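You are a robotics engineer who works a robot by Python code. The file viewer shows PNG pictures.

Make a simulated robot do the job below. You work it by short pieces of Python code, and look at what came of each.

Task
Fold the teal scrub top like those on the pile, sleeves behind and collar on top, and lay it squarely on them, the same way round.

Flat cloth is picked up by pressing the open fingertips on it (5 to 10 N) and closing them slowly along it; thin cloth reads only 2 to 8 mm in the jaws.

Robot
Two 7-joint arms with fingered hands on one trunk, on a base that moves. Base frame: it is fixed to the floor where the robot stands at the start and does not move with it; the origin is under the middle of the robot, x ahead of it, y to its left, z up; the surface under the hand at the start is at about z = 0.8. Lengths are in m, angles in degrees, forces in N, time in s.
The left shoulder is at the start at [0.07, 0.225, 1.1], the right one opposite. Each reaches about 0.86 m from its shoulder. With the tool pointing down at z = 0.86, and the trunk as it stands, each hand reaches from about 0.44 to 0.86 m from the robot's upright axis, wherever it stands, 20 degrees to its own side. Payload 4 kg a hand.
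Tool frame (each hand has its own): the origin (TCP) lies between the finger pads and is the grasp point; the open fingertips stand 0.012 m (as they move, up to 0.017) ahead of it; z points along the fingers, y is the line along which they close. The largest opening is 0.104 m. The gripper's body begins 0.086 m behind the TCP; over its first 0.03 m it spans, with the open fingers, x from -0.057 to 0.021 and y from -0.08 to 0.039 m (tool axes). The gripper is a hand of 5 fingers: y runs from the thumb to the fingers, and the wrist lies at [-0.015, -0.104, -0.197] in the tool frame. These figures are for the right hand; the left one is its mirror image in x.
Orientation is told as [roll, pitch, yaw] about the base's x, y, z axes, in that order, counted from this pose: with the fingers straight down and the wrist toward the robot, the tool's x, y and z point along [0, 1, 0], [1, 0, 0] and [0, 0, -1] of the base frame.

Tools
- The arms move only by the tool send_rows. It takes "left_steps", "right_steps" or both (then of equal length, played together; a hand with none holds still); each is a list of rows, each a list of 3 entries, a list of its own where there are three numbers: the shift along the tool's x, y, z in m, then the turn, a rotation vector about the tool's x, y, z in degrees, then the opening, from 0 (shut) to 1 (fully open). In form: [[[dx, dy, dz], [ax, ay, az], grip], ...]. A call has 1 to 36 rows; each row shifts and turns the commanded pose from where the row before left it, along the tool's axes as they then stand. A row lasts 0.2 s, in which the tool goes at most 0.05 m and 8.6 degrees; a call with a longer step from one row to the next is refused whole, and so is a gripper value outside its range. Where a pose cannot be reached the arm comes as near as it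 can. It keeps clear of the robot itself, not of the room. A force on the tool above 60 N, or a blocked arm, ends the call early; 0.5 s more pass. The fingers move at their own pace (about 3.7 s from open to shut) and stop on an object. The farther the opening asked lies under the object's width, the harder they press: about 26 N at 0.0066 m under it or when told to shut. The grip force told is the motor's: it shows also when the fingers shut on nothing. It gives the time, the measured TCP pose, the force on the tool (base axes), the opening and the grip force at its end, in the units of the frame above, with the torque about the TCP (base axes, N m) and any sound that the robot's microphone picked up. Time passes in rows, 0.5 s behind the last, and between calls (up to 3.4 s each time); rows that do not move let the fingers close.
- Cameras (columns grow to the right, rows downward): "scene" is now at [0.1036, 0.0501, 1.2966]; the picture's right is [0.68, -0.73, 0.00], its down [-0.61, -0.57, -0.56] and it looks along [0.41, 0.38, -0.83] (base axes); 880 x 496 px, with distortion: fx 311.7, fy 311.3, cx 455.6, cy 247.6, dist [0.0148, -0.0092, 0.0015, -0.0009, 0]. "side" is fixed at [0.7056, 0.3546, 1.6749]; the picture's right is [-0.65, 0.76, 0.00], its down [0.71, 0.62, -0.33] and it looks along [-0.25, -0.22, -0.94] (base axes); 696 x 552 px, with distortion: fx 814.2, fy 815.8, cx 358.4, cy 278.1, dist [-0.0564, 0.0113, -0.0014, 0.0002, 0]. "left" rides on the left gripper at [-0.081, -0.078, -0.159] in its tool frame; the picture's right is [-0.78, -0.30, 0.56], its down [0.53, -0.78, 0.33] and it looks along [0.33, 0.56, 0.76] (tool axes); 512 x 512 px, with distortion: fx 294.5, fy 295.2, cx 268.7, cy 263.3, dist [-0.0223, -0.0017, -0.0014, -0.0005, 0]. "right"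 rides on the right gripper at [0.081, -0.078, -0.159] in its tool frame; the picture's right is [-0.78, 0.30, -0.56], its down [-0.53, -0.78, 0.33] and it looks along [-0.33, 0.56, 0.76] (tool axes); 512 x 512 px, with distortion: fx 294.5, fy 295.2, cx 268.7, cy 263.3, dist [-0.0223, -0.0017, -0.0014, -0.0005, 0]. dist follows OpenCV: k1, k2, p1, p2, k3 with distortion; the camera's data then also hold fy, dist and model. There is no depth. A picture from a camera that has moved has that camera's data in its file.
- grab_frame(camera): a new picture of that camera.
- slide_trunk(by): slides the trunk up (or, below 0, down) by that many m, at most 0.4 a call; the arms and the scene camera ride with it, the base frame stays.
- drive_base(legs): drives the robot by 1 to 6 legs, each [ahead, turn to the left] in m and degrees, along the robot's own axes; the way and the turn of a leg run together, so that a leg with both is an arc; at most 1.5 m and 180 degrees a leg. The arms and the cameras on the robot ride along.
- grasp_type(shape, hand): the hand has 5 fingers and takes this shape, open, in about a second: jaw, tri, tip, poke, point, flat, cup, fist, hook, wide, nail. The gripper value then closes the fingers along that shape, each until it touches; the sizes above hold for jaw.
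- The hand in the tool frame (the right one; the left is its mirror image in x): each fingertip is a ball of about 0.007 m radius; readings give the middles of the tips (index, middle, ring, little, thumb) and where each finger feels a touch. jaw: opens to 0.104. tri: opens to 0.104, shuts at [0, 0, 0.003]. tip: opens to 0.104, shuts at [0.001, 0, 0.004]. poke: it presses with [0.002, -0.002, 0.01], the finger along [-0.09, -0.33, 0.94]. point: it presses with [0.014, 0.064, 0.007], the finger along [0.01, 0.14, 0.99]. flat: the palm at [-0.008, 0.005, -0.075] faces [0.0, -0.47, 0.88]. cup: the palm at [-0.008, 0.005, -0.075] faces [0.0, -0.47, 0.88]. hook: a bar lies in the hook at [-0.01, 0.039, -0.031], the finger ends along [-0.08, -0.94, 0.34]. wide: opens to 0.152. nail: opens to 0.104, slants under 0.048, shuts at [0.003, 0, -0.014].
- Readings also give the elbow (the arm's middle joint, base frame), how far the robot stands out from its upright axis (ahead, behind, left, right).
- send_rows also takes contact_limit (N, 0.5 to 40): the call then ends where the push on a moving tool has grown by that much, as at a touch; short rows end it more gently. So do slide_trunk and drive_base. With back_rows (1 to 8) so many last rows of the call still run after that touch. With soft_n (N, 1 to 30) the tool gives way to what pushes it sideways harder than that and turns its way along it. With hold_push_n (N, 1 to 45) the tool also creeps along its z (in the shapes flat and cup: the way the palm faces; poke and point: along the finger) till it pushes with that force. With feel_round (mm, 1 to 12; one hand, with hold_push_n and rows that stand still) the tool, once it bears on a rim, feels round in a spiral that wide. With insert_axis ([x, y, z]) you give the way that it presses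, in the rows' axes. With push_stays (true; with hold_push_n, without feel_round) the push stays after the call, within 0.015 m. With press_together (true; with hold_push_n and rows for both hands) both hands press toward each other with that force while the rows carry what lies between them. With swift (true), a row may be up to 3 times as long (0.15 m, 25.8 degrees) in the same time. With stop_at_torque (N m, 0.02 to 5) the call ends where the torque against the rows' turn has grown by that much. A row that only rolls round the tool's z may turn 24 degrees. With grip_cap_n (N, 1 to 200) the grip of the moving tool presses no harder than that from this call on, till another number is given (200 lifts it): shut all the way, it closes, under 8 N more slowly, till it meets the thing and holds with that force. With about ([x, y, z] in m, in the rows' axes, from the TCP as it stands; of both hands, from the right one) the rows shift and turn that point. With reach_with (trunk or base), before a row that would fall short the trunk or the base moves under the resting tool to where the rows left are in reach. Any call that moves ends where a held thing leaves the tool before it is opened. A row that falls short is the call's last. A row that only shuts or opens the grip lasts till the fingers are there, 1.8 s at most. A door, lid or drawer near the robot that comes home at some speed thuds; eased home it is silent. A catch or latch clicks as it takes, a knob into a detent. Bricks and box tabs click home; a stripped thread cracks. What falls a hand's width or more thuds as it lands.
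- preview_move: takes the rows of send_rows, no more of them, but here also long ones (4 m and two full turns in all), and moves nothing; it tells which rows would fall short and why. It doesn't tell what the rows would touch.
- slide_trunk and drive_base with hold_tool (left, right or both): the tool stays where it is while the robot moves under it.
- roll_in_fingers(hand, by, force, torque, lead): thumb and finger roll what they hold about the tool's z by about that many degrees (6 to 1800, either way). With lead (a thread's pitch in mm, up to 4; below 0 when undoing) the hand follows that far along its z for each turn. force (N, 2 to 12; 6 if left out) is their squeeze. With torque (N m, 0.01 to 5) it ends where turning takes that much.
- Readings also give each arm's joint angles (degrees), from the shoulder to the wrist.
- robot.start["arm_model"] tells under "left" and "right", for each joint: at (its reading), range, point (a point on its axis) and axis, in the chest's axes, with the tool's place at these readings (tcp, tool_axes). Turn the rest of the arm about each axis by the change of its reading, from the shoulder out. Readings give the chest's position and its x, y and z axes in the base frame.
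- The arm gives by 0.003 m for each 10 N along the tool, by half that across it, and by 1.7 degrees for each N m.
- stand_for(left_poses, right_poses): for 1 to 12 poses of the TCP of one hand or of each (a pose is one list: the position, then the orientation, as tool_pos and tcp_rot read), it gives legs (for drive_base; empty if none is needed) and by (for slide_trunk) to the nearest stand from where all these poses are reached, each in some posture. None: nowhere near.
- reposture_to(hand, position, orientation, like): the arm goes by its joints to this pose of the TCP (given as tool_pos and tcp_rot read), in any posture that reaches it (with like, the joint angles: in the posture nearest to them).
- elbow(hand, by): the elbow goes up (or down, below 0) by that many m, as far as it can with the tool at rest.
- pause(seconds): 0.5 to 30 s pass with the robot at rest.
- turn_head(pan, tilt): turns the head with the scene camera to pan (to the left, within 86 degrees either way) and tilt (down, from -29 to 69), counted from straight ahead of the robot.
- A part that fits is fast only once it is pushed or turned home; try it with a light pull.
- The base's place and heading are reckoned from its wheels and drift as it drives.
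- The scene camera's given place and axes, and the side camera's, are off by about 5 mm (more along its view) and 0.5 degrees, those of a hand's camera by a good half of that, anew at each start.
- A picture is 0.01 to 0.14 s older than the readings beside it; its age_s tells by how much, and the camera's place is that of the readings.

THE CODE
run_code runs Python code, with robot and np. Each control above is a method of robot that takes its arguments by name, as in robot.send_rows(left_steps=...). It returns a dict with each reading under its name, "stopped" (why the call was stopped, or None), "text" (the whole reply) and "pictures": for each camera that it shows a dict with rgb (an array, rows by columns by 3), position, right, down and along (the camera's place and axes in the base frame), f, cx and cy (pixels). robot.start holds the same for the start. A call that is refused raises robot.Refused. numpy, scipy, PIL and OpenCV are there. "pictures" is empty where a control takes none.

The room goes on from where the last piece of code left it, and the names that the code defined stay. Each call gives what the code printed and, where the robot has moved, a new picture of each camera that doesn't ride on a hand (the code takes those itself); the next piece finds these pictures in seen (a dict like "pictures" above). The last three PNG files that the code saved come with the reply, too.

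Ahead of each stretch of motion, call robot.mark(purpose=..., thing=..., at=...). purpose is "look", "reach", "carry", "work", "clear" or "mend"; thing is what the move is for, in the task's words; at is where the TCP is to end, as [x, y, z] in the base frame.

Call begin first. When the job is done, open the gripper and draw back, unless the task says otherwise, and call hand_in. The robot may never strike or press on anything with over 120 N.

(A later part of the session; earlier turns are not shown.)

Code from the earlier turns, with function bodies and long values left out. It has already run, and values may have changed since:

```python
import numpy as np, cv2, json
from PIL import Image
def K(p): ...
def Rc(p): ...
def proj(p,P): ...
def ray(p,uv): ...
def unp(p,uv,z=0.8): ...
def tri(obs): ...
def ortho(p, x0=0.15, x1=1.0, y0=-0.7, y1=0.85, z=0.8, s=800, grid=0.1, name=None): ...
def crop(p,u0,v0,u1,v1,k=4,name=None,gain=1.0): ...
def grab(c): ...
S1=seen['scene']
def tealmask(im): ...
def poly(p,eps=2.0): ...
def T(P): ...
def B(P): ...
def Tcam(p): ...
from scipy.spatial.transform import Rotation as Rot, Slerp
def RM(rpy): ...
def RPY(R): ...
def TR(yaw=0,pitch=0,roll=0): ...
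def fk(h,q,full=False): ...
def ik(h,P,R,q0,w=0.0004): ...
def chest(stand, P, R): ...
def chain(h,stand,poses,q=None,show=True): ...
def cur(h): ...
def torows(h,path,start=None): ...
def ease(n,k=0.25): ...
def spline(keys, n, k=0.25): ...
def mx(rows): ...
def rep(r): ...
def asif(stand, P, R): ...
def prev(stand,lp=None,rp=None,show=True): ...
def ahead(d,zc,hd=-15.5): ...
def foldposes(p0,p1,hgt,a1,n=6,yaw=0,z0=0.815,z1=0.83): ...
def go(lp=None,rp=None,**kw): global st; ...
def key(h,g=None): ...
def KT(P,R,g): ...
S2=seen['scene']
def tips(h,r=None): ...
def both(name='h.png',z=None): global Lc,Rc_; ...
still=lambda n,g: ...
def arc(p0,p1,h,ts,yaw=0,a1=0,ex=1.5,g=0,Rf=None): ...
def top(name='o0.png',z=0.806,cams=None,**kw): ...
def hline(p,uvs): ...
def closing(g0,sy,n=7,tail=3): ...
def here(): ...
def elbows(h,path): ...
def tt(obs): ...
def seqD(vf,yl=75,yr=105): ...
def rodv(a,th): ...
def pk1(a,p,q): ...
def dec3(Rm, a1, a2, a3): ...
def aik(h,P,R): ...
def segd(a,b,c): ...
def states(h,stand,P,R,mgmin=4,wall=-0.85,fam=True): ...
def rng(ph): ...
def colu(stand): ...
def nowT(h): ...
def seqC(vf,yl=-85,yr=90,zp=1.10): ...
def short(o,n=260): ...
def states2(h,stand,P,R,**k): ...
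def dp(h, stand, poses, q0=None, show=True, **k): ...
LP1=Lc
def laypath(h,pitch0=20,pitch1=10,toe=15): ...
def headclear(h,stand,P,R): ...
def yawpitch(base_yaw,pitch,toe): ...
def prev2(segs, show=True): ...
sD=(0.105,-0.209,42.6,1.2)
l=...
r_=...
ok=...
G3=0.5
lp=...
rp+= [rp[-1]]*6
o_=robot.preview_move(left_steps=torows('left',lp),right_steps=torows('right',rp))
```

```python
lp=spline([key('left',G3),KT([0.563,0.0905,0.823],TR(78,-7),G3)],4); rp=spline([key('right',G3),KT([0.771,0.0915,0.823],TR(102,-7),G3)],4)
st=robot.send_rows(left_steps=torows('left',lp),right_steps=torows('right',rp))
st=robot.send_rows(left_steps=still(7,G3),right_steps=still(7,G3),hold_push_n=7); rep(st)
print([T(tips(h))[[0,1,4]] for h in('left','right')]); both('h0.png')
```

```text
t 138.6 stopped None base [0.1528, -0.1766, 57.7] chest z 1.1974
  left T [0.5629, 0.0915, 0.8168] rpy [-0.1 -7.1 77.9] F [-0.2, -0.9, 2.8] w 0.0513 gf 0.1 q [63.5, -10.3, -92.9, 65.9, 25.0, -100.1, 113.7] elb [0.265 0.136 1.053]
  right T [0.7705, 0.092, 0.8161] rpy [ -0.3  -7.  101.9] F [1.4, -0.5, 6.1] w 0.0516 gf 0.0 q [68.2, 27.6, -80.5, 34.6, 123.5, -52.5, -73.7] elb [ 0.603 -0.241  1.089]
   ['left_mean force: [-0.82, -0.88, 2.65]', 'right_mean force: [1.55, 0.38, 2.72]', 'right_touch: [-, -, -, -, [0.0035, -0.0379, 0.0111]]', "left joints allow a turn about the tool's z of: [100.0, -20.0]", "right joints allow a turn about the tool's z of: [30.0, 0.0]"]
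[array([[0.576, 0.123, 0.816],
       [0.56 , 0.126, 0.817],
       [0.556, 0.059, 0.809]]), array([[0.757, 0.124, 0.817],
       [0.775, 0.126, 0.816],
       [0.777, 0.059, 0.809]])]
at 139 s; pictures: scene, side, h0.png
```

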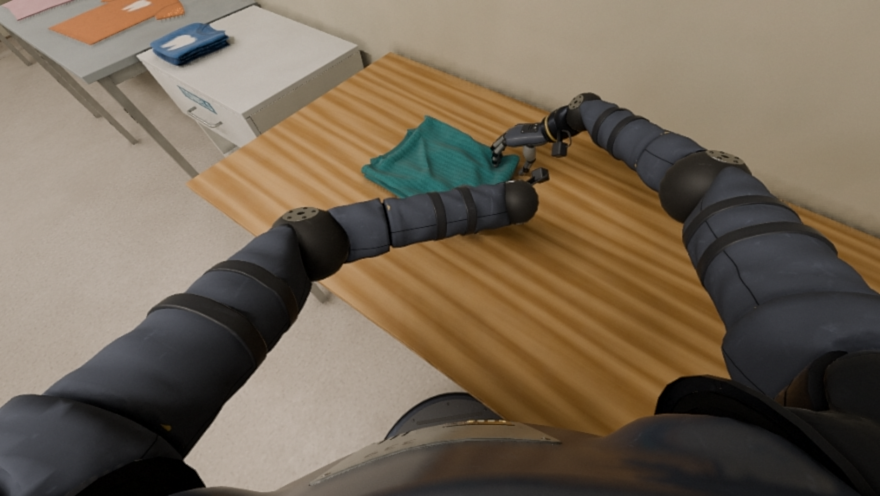

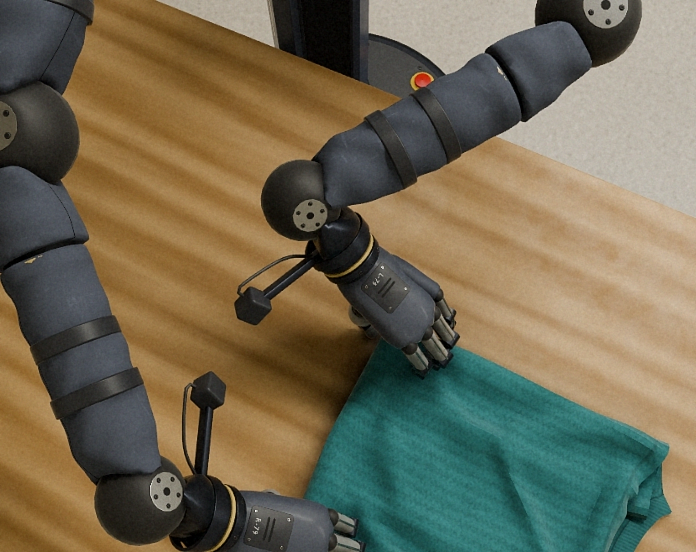

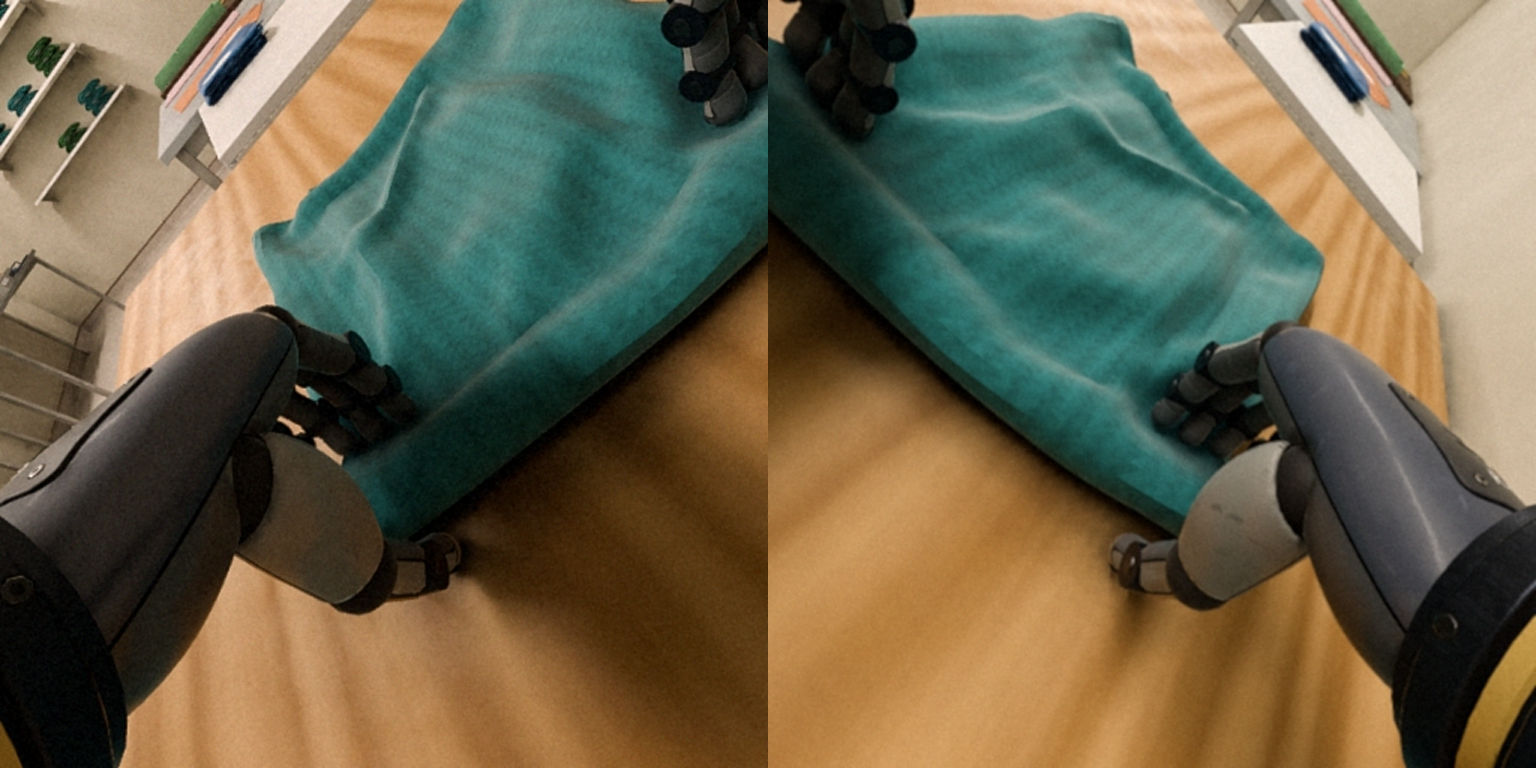

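```python
robot.mark(purpose='work',thing='grip the folded edge of the teal scrub top',at=B([0.767,0.113,0.819]).tolist())
rows=still(2,G3)+closing(G3,0.021,n=10)
st=robot.send_rows(left_steps=rows,right_steps=rows,hold_push_n=6,grip_cap_n=15); rep(st)
print(st['left_fingertips'],st['right_fingertips']); both()
```

```text
t 142.3 stopped None base [0.1528, -0.1766, 57.7] chest z 1.1973
  left T [0.5675, 0.1109, 0.8178] rpy [-0.3 -7.1 77.8] F [-0.1, -2.2, 6.3] w 0.0116 gf 15.6 q [64.0, -9.0, -92.1, 64.8, 24.8, -98.0, 111.9] elb [0.262 0.144 1.055]
  right T [0.766, 0.1129, 0.8169] rpy [ -0.3  -7.1 101.9] F [1.2, -2.6, 6.2] w 0.0151 gf 14.8 q [68.9, 22.8, -79.7, 28.4, 123.1, -53.6, -74.8] elb [ 0.593 -0.215  1.088]
   ['left_mean force: [-0.14, -2.52, 5.93]', 'right_mean force: [1.12, -2.97, 6.08]', "left joints allow a turn about the tool's z of: [100.0, -20.0]", "right joints allow a turn about the tool's z of: [20.0, 0.0]"]
[[-0.0059, 0.013, 0.0039], [0.0111, 0.0145, 0.0044], [0.0275, 0.0099, 0.0015], [0.0419, 0.0115, -0.0114], [-0.0016, -0.0068, 0.0007]] [[0.0055, 0.0136, 0.0042], [-0.0102, 0.0148, 0.0031], [-0.028, 0.0115, 0.0005], [-0.0431, 0.0128, -0.0119], [0.0031, -0.006, 0.0012]]
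at 143 s; pictures: scene, side, h.png
```

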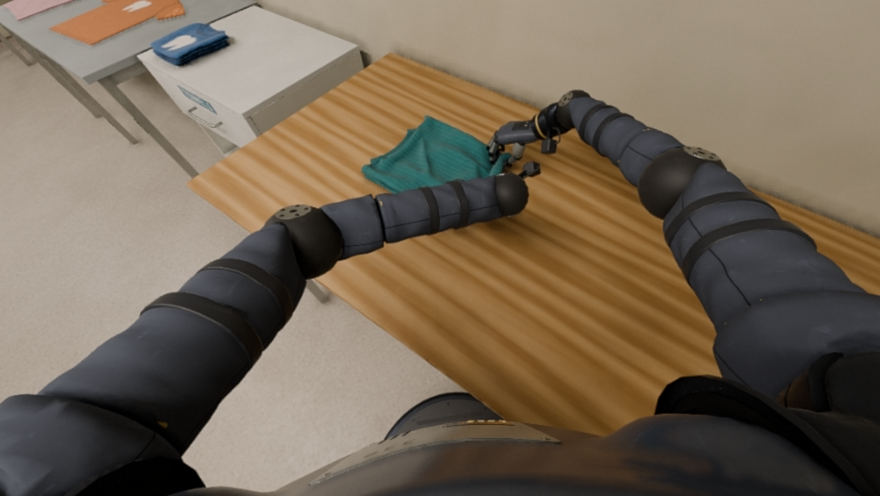

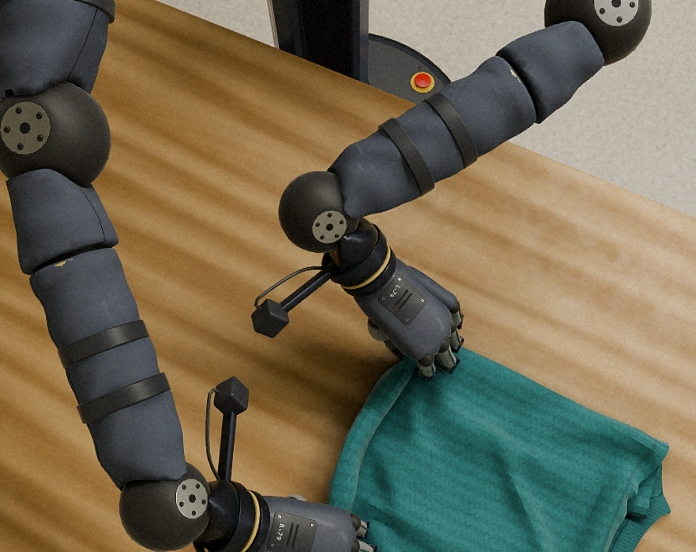

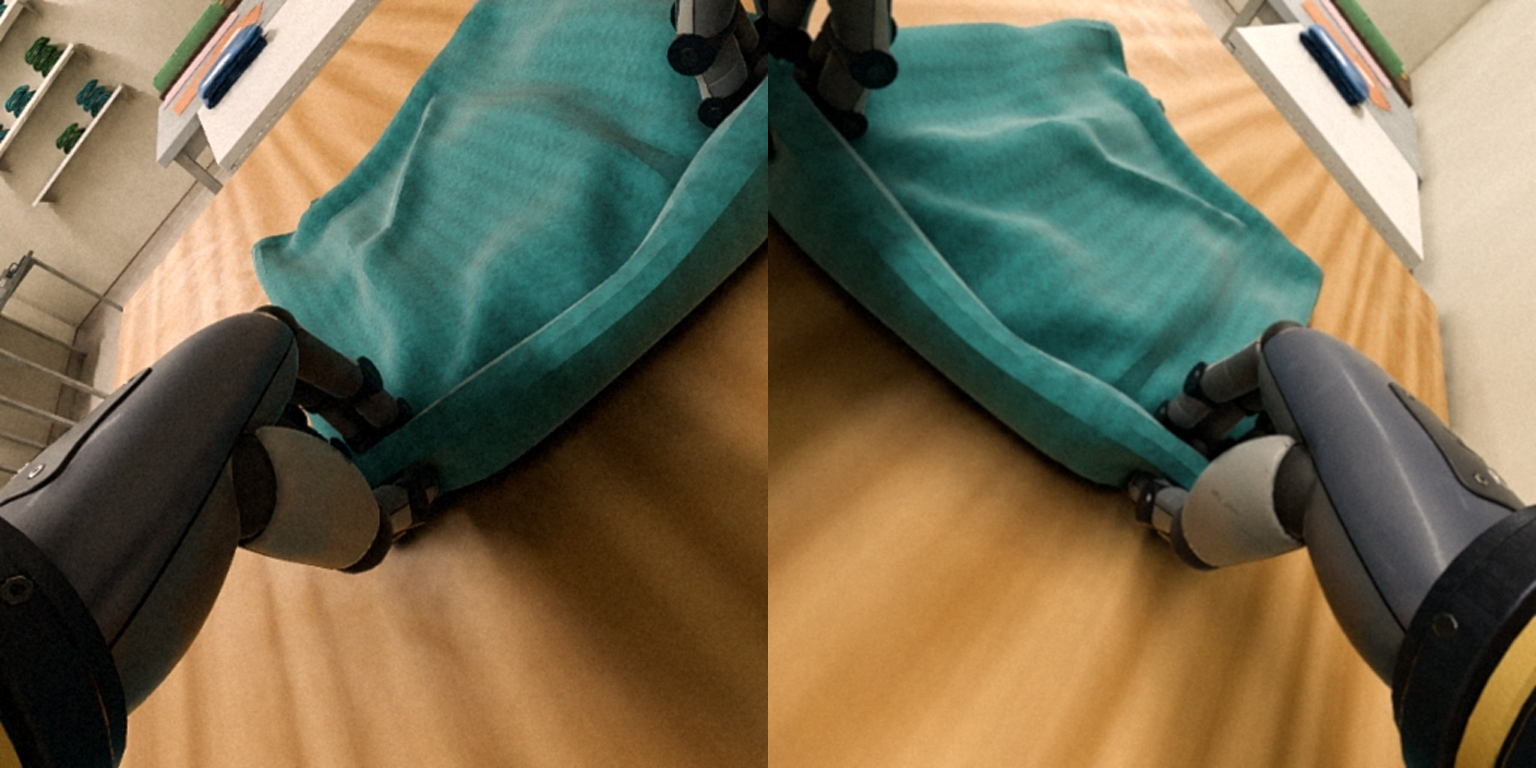

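```python
robot.mark(purpose='carry',thing='folded teal scrub top to the pile',at=B([0.745,-0.76,0.865]).tolist())
lpD=spline([key('left',0),KT([0.5665,0.112,0.90],TR(78,-4),0),KT([0.5665,0.105,1.02],TR(78,0),0),KT([0.5665,0.095,1.13],TR(78,0),0),KT([0.5665,0.09,1.20],TR(78,0),0)],30,k=0.25)
rpD=spline([key('right',0),KT([0.767,0.113,0.90],TR(102,-4),0),KT([0.767,0.106,1.02],TR(102,0),0),KT([0.767,0.096,1.13],TR(102,0),0),KT([0.767,0.091,1.20],TR(102,0),0)],30,k=0.25)
o_=robot.preview_move(left_steps=torows('left',lpD),right_steps=torows('right',rpD)); print(short(o_),mx(torows('left',lpD)))
if 'every row' in o_['text']:
    go(lpD[:11],rpD[:11]); both()
```

```text
['every row is in reach'] (np.float64(0.015586589147516105), np.float64(0.591445480025811))
t 145.4 stopped None base [0.1528, -0.1766, 57.7] chest z 1.1967
  left T [0.5674, 0.1129, 0.9434] rpy [ 0.4 -2.5 78.1] F [-0.1, -1.6, -1.7] w 0.009 gf 15.1 q [81.6, -5.8, -90.4, 74.3, 45.7, -105.1, 111.5] elb [0.274 0.179 1.149]
  right T [0.7679, 0.1121, 0.9422] rpy [  0.5  -2.1 102.2] F [1.4, -0.4, -0.1] w 0.011 gf 14.9 q [82.0, 29.4, -84.0, 43.3, 115.4, -61.2, -55.2] elb [ 0.619 -0.239  1.158]
   ["left joints allow a turn about the tool's z of: [180.0, -40.0]", "right joints allow a turn about the tool's z of: [140.0, -10.0]"]
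at 146 s; pictures: scene, side, h.png
```

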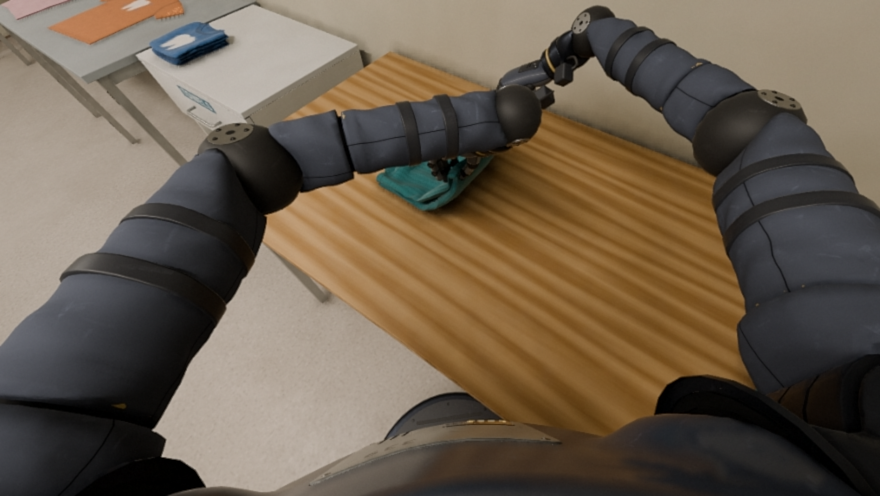

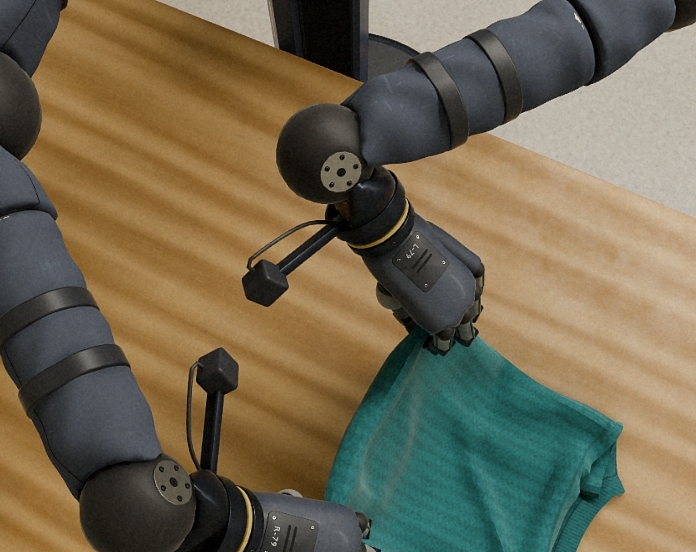

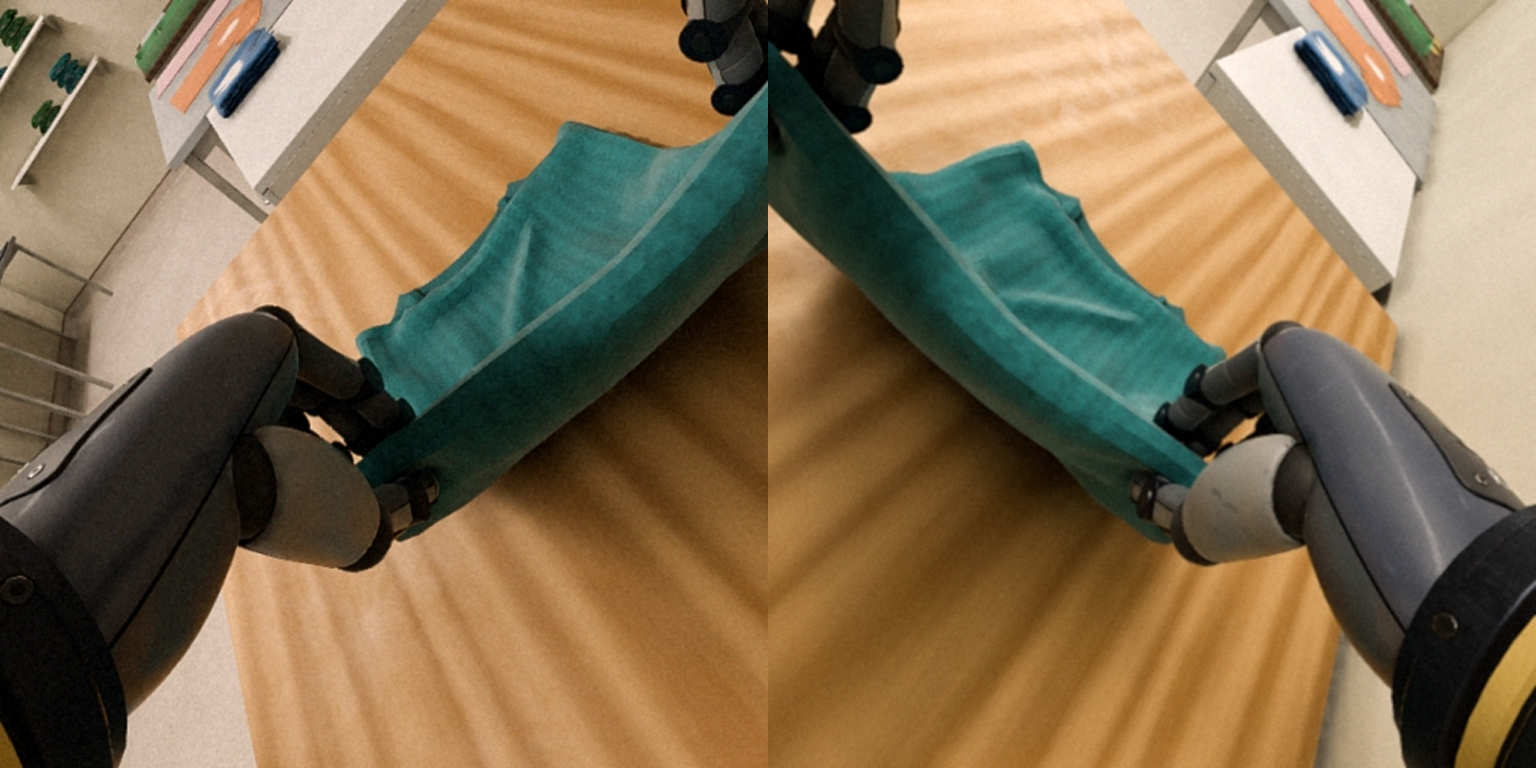

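```python
go(lpD[11:],rpD[11:]); both()
```

```text
t 150.0 stopped None base [0.1528, -0.1766, 57.7] chest z 1.1965
  left T [0.5675, 0.0901, 1.1993] rpy [-0.1  0.2 78.1] F [-0.9, -0.6, -0.4] w 0.0078 gf 14.9 q [117.6, -9.8, -90.2, 62.7, 80.2, -108.1, 101.4] elb [0.261 0.138 1.346]
  right T [0.7664, 0.0906, 1.2] rpy [  0.1  -0.2 101.9] F [2.2, 0.4, -0.9] w 0.011 gf 15.3 q [107.4, 24.3, -84.3, 31.6, 115.9, -85.8, -47.7] elb [ 0.6   -0.219  1.291]
   ["left joints allow a turn about the tool's z of: [160.0, -20.0]", "right joints allow a turn about the tool's z of: [130.0, 0.0]"]
at 150 s; pictures: scene, side, h.png
```

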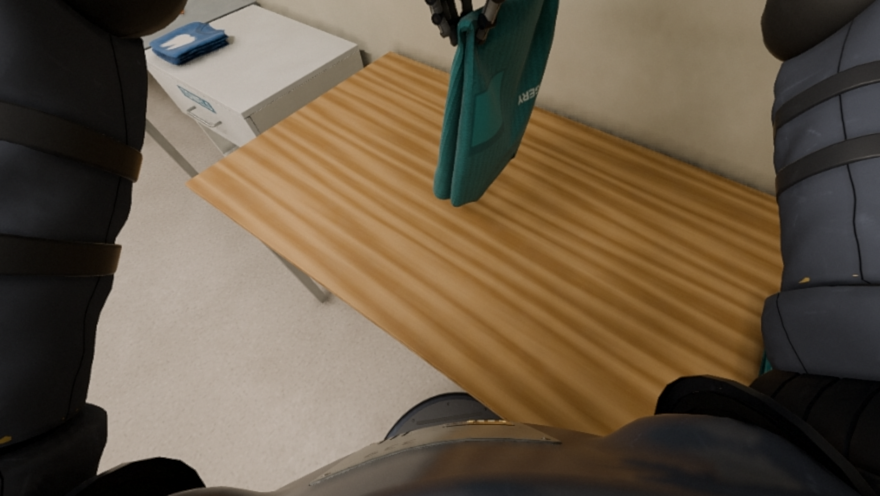

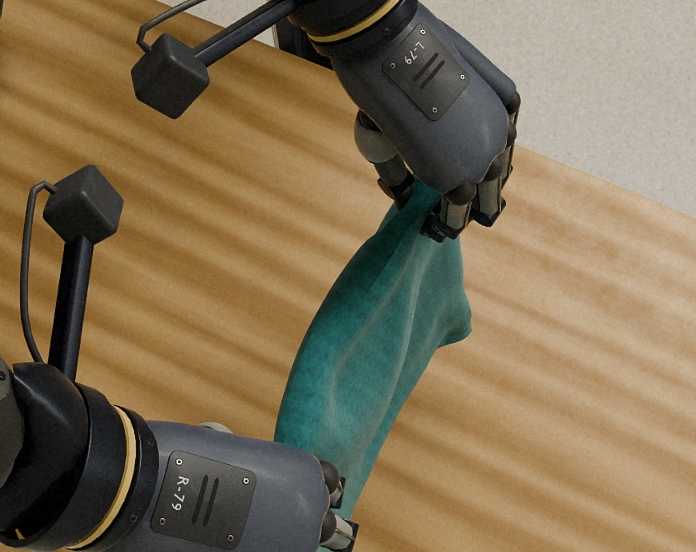

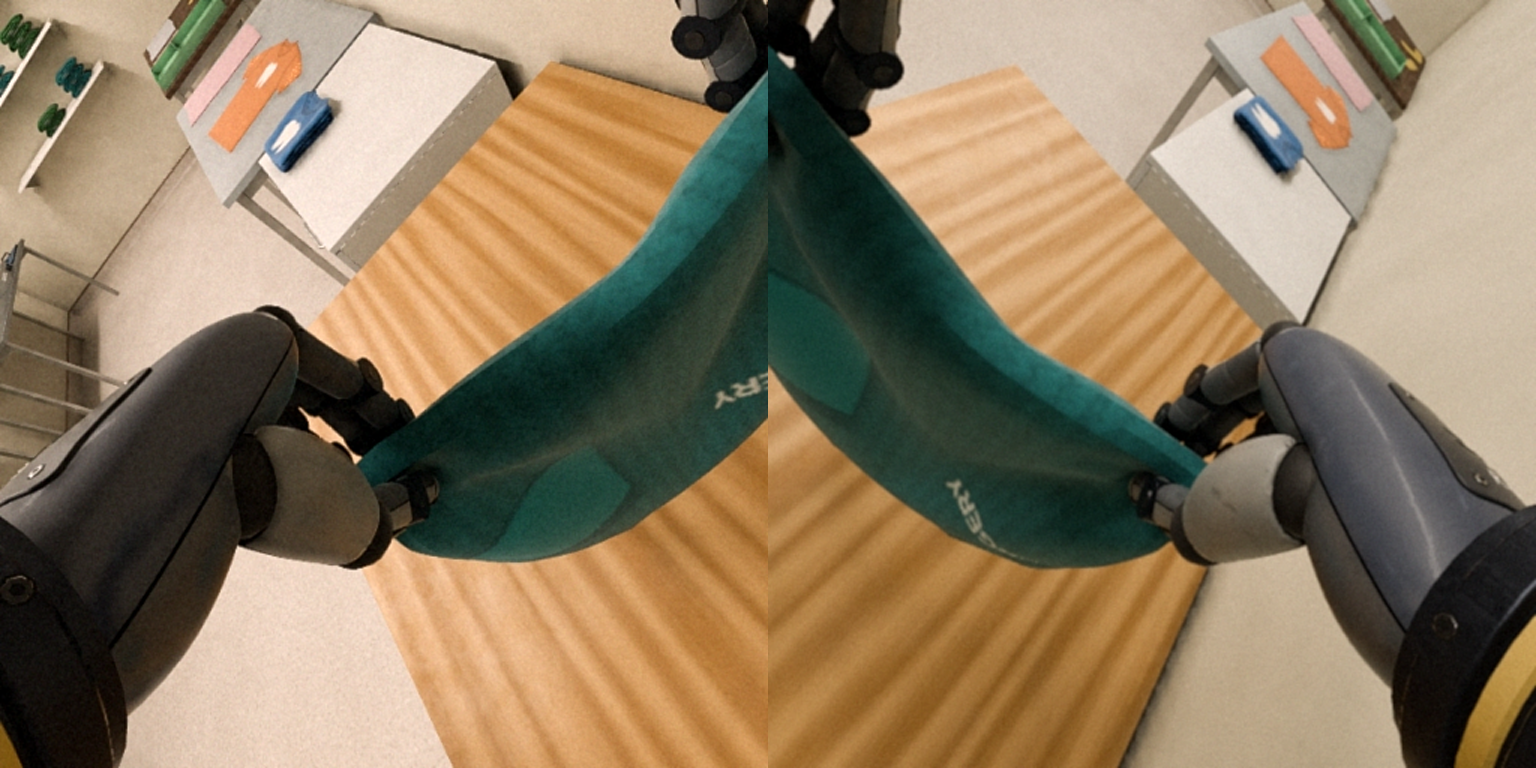

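```python
for z in (0.828,0.836):
    ims=[np.clip(ortho(Tcam(p),z=z,x0=0.35,x1=0.85,y0=-0.86,y1=-0.46,s=1200,grid=0.05)*1.4,0,255).astype(np.uint8) for p in (S1,S2,LP1)]
    Image.fromarray(np.hstack(ims)).save('p%d.png'%int(z*1000))
crop(LP1,180,35,360,225,k=5,name='c1.png',gain=1.7)
```

```text
at 150 s; pictures: p828.png, p836.png, c1.png
```

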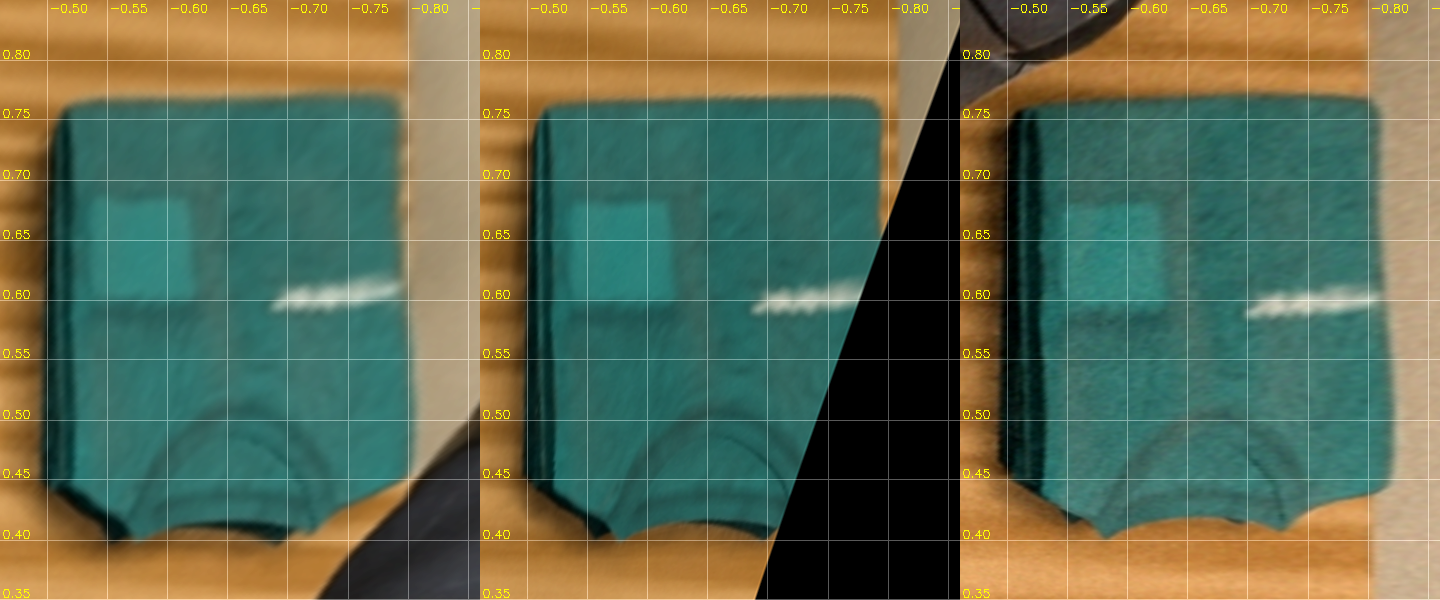

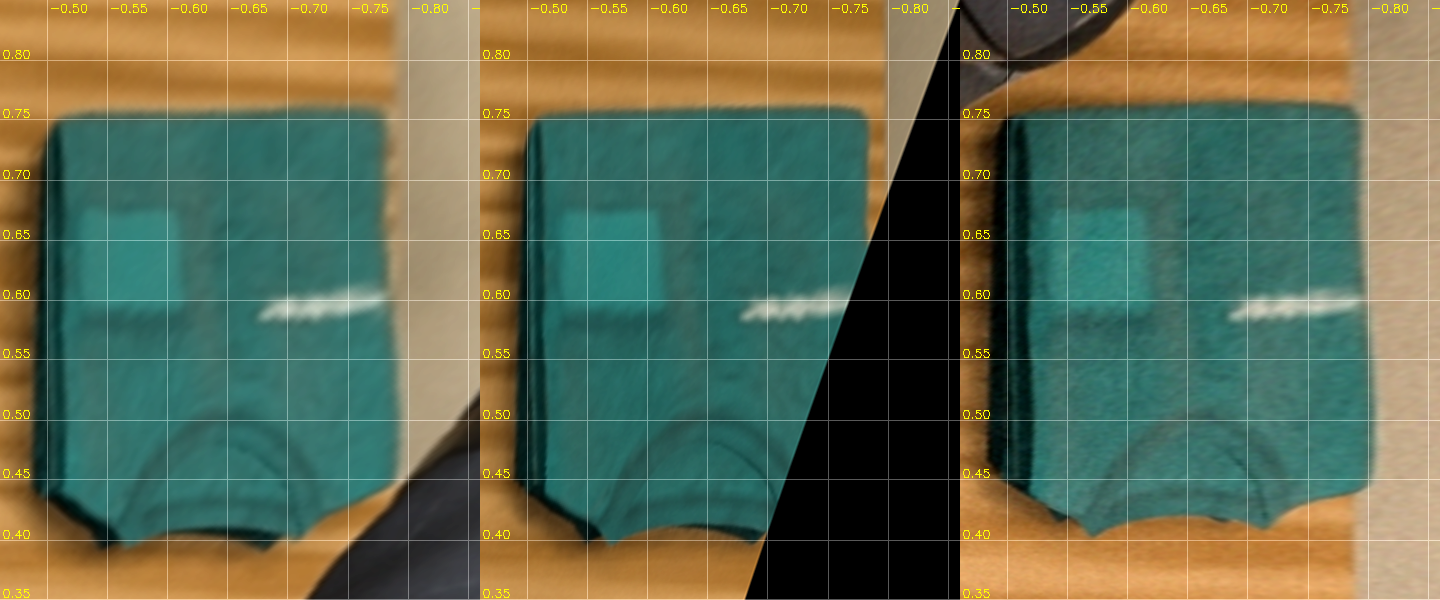

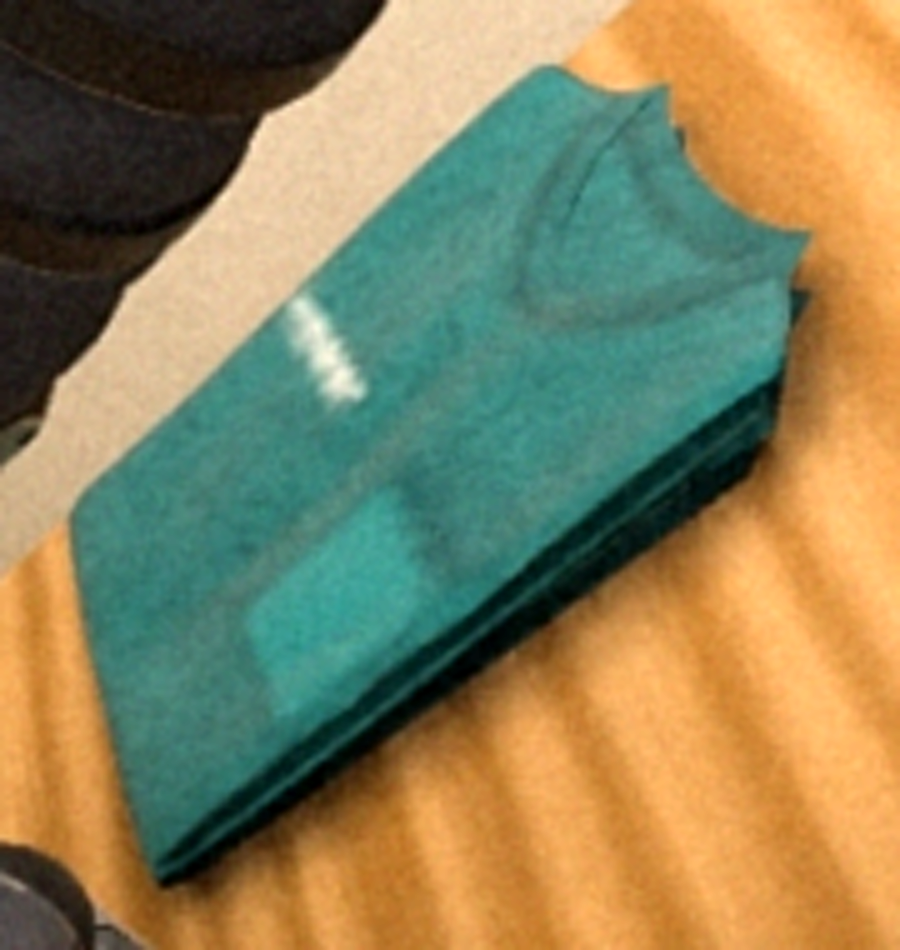

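```python
VC=-0.644; HS=0.103
def laypose(h,u,z,pitch,vc=None,yaw=1.0):
    s=1 if h=='left' else -1; vc=VC if vc is None else vc; a=np.radians(yaw)
    return np.array([u-s*HS*np.sin(a),vc+(u-0.58)*np.sin(a)+s*HS*np.cos(a),z]),yawpitch(yaw,pitch,-12*s)
sL=(0.2,-0.29,-30,st['chest position'][2])
pm={h:asif(sL,*laypose(h,0.44,1.20,12)) for h in('left','right')}
print({h:T(pm[h][0]) for h in pm})
n=20; e=ease(n,0.45)
def pair(p0,p1,ts,g=0):
    # both hands move as one rigid pair, about the middle between them
    out={h:[] for h in p0}
    c0=(p0['left'][0]+p0['right'][0])/2; c1=(p1['left'][0]+p1['right'][0])/2
    d0=p0['left'][0]-c0; d1=p1['left'][0]-c1; a0=np.arctan2(d0[1],d0[0]); da=(np.arctan2(d1[1],d1[0])-a0+np.pi)%(2*np.pi)-np.pi
    for t in ts:
        r=np.hypot(*d0[:2])*(1-t)+np.hypot(*d1[:2])*t; a=a0+da*t; d=np.array([r*np.cos(a),r*np.sin(a),d0[2]*(1-t)+d1[2]*t]); c=c0+(c1-c0)*t
        for h,s in(('left',1),('right',-1)):
            out[h].append((c+s*d,Slerp([0,1],Rot.from_matrix([p0[h][1],p1[h][1]]))(min(t,1)).as_matrix(),g))
    return out['left'],out['right']
lp,rp=pair({h:cur(h) for h in pm},pm,e)
o_=robot.preview_move(left_steps=torows('left',lp),right_steps=torows('right',rp)); print(short(o_),mx(torows('left',lp)),mx(torows('right',rp)))
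if 'every row' in o_['text']:
    go(lp,rp); both()
    def sweep(legs):
        s=list(here()); Rz=lambda a:Rot.from_euler('z',a,degrees=True)
        pts={}
        for h in('left','right'):
            p,R=cur(h); pts[h+' tcp']=T(p); pts[h+' elb']=T(st[h+'_elbow']); pts[h+' wr']=T(p+R@np.array([0,-0.104,-0.197]))
        rel={k:Rz(-s[2]).apply(v-[s[0],s[1],0]) for k,v in pts.items()}; mn={k:9 for k in pts}; cm=0
        for d,a in legs:
            for i in range(20):
                s[2]+=a/40; s[0]+=d/20*np.cos(np.radians(s[2])); s[1]+=d/20*np.sin(np.radians(s[2])); s[2]+=a/40; cm=max(cm,colu(s))
                for k in rel: mn[k]=min(mn[k],Rz(s[2]).apply(rel[k])[1]+s[1])
        print('end',np.round(s,3),'col',round(cm,3),{k:round(float(v),2) for k,v in mn.items()})
    sweep([[0,-88],[0.127,16]])
```

```text
{'left': array([ 0.414, -0.061,  1.2  ]), 'right': array([ 0.612, -0.12 ,  1.2  ])}
['every row is in reach'] (np.float64(0.01601369166323511), np.float64(1.5099636843367406)) (np.float64(0.019409732430227), np.float64(1.513660587171523))
t 155.0 stopped None base [0.1528, -0.1766, 57.7] chest z 1.197
  left T [0.414, -0.0618, 1.1997] rpy [-2.2 11.8 61.2] F [0.7, 2.0, -1.3] w 0.0067 gf 15.0 q [131.8, 0.5, -84.7, 101.4, 109.2, -97.8, 120.5] elb [0.192 0.153 1.418]
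  right T [0.6115, -0.1202, 1.1989] rpy [ 2.4 12.  85.6] F [0.7, -0.2, 0.9] w 0.011 gf 15.0 q [121.8, 66.1, -89.2, 105.9, 113.2, -89.5, 2.8] elb [ 0.597 -0.46   1.277]
   ["left joints allow a turn about the tool's z of: [230.0, -60.0]", "right joints allow a turn about the tool's z of: [160.0, -90.0]"]
end [  0.201  -0.29  -29.8     1.197] col 0.209 {'left tcp': -0.54, 'left elb': -0.29, 'left wr': -0.52, 'right tcp': -0.75, 'right elb': -0.84, 'right wr': -0.77}
at 155 s; pictures: scene, side, h.png
```

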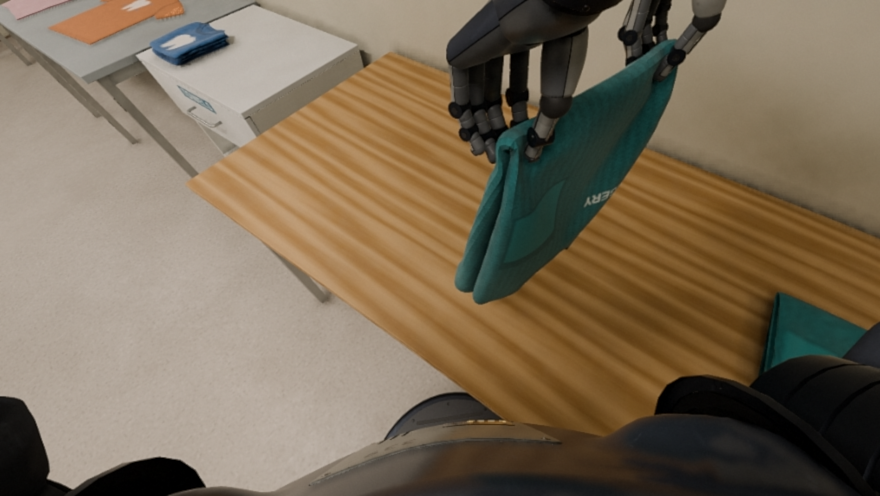

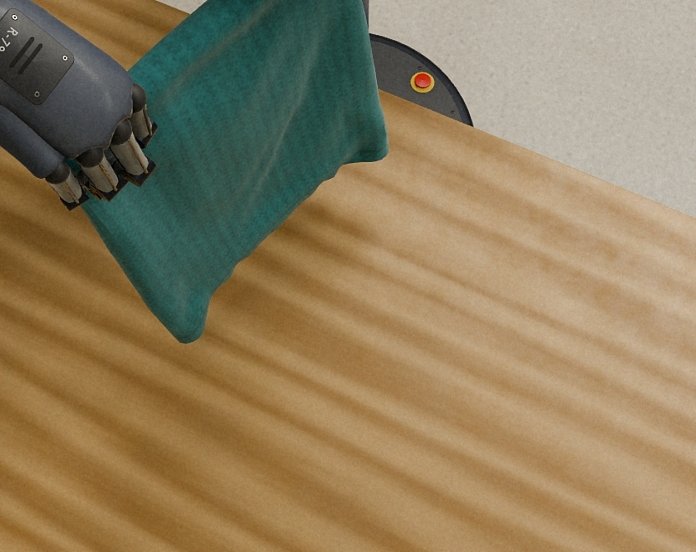

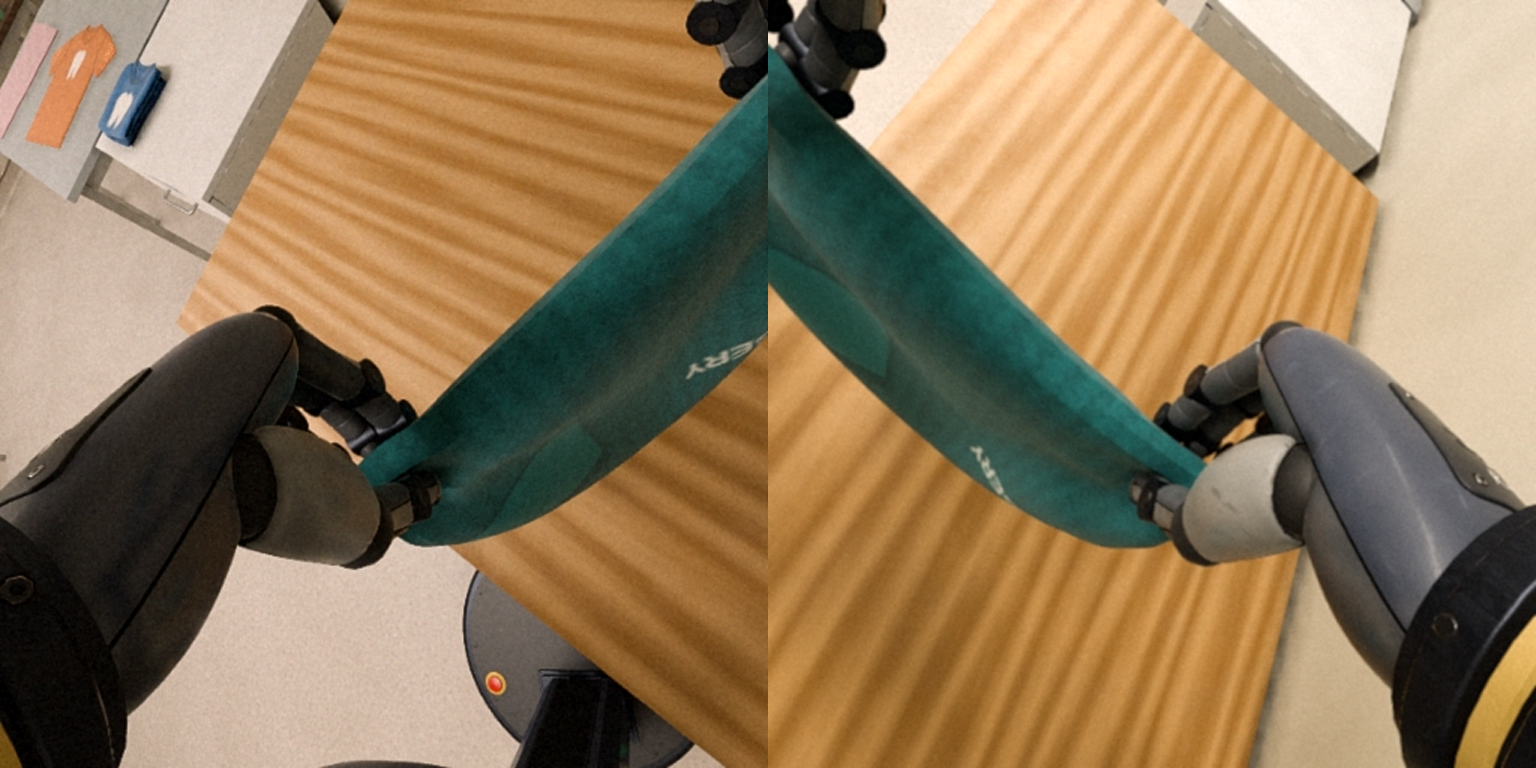

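```python
st=robot.drive_base(legs=[[0,-76]]); rep(st); print(here())
S=grab('scene'); both()
```

```text
t 160.2 stopped None base [0.152, -0.1795, -18.8] chest z 1.197
  left T [0.3171, -0.4837, 1.2004] rpy [ -2.2  11.8 -15.8] F [-0.6, -0.3, -0.7] w 0.0067 gf 14.6 q [131.8, 0.5, -84.6, 101.4, 109.3, -97.9, 120.5] elb [ 0.477 -0.218  1.419]
  right T [0.3045, -0.6896, 1.1992] rpy [ 2.4 12.   8.7] F [-0.4, 0.3, 0.8] w 0.011 gf 14.9 q [121.7, 66.1, -89.1, 105.8, 113.2, -89.6, 2.8] elb [-0.03  -0.752  1.277]
(np.float64(0.09986702839898959), np.float64(-0.21241369221110817), -34.3, np.float64(1.197))
at 161 s; pictures: scene, side, h.png
```

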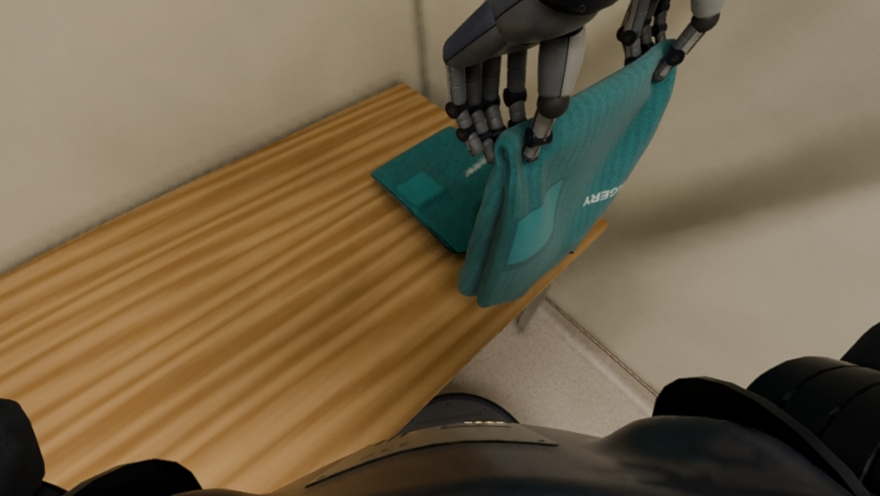

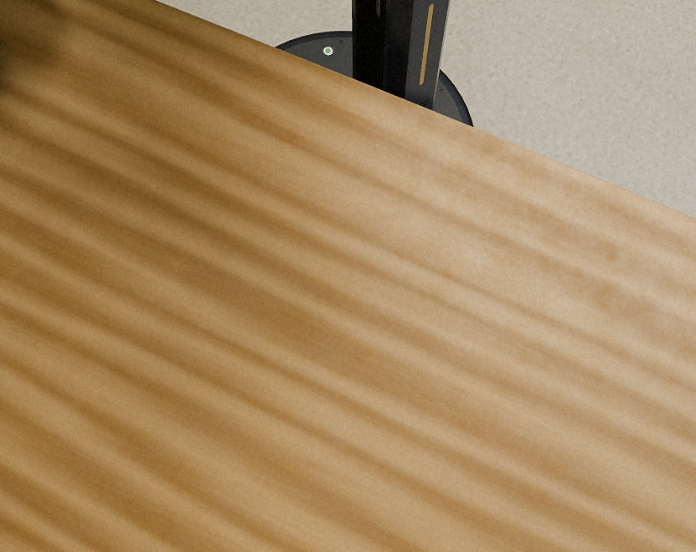

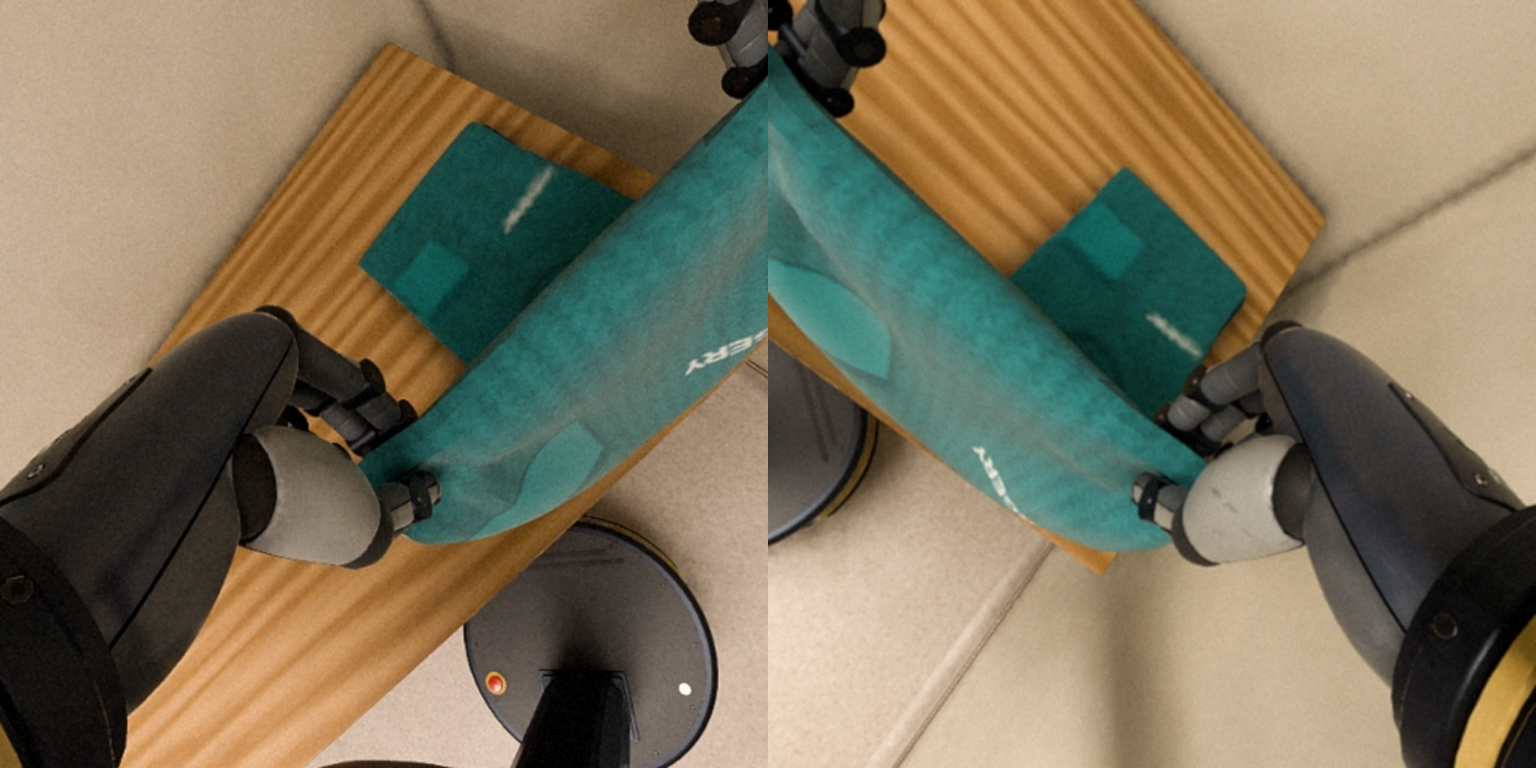

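```python
LP2,RP2,S4=Lc,Rc_,S
print('skirting foot',T(unp(Rc_,np.array([(1035-768,540),(870-768,765)])/1.5,0.0)))
for z in(0,0.08,0.1): print(z,T(unp(Rc_,np.array([(1055-768,545),(895-768,765)])/1.5,z))[:,1],T(unp(S,[(548,298),(655,393)],z))[:,1])
print('corner',tt([(Lc,(432/1.5,20/1.5)),(Rc_,((1400-768)/1.5,225/1.5))]))
print('text',tt([(Lc,(506/1.5,231/1.5)),(Rc_,((1147-768)/1.5,315/1.5)),(S,(466,175))]))
print('table corner',tt([(Lc,(390/1.5,42/1.5)),(Rc_,((1327-768)/1.5,219/1.5)),(S,(401,83))]))
ims=[np.clip(ortho(Tcam(p),z=0.836,x0=0.35,x1=0.85,y0=-0.86,y1=-0.46,s=1200,grid=0.05)*1.4,0,255).astype(np.uint8) for p in (LP2,RP2,S4)]
Image.fromarray(np.hstack(ims)).save('o0.png')
```

```text
skirting foot [[ 0.275 -0.913  0.   ]
 [-0.343 -0.91   0.   ]]
0 [-0.971 -0.96 ] [-1.01  -1.003]
0.08 [-0.951 -0.94 ] [-0.969 -0.962]
0.1 [-0.945 -0.935] [-0.958 -0.952]
corner (array([ 0.455, -0.671,  1.241]), array([0.033, 0.033]))
text (array([ 0.577, -0.677,  0.849]), array([0.004, 0.004, 0.002]))
table corner (array([ 1.07 , -0.848,  0.798]), array([0.006, 0.004, 0.002]))
at 161 s; pictures: o0.png
```

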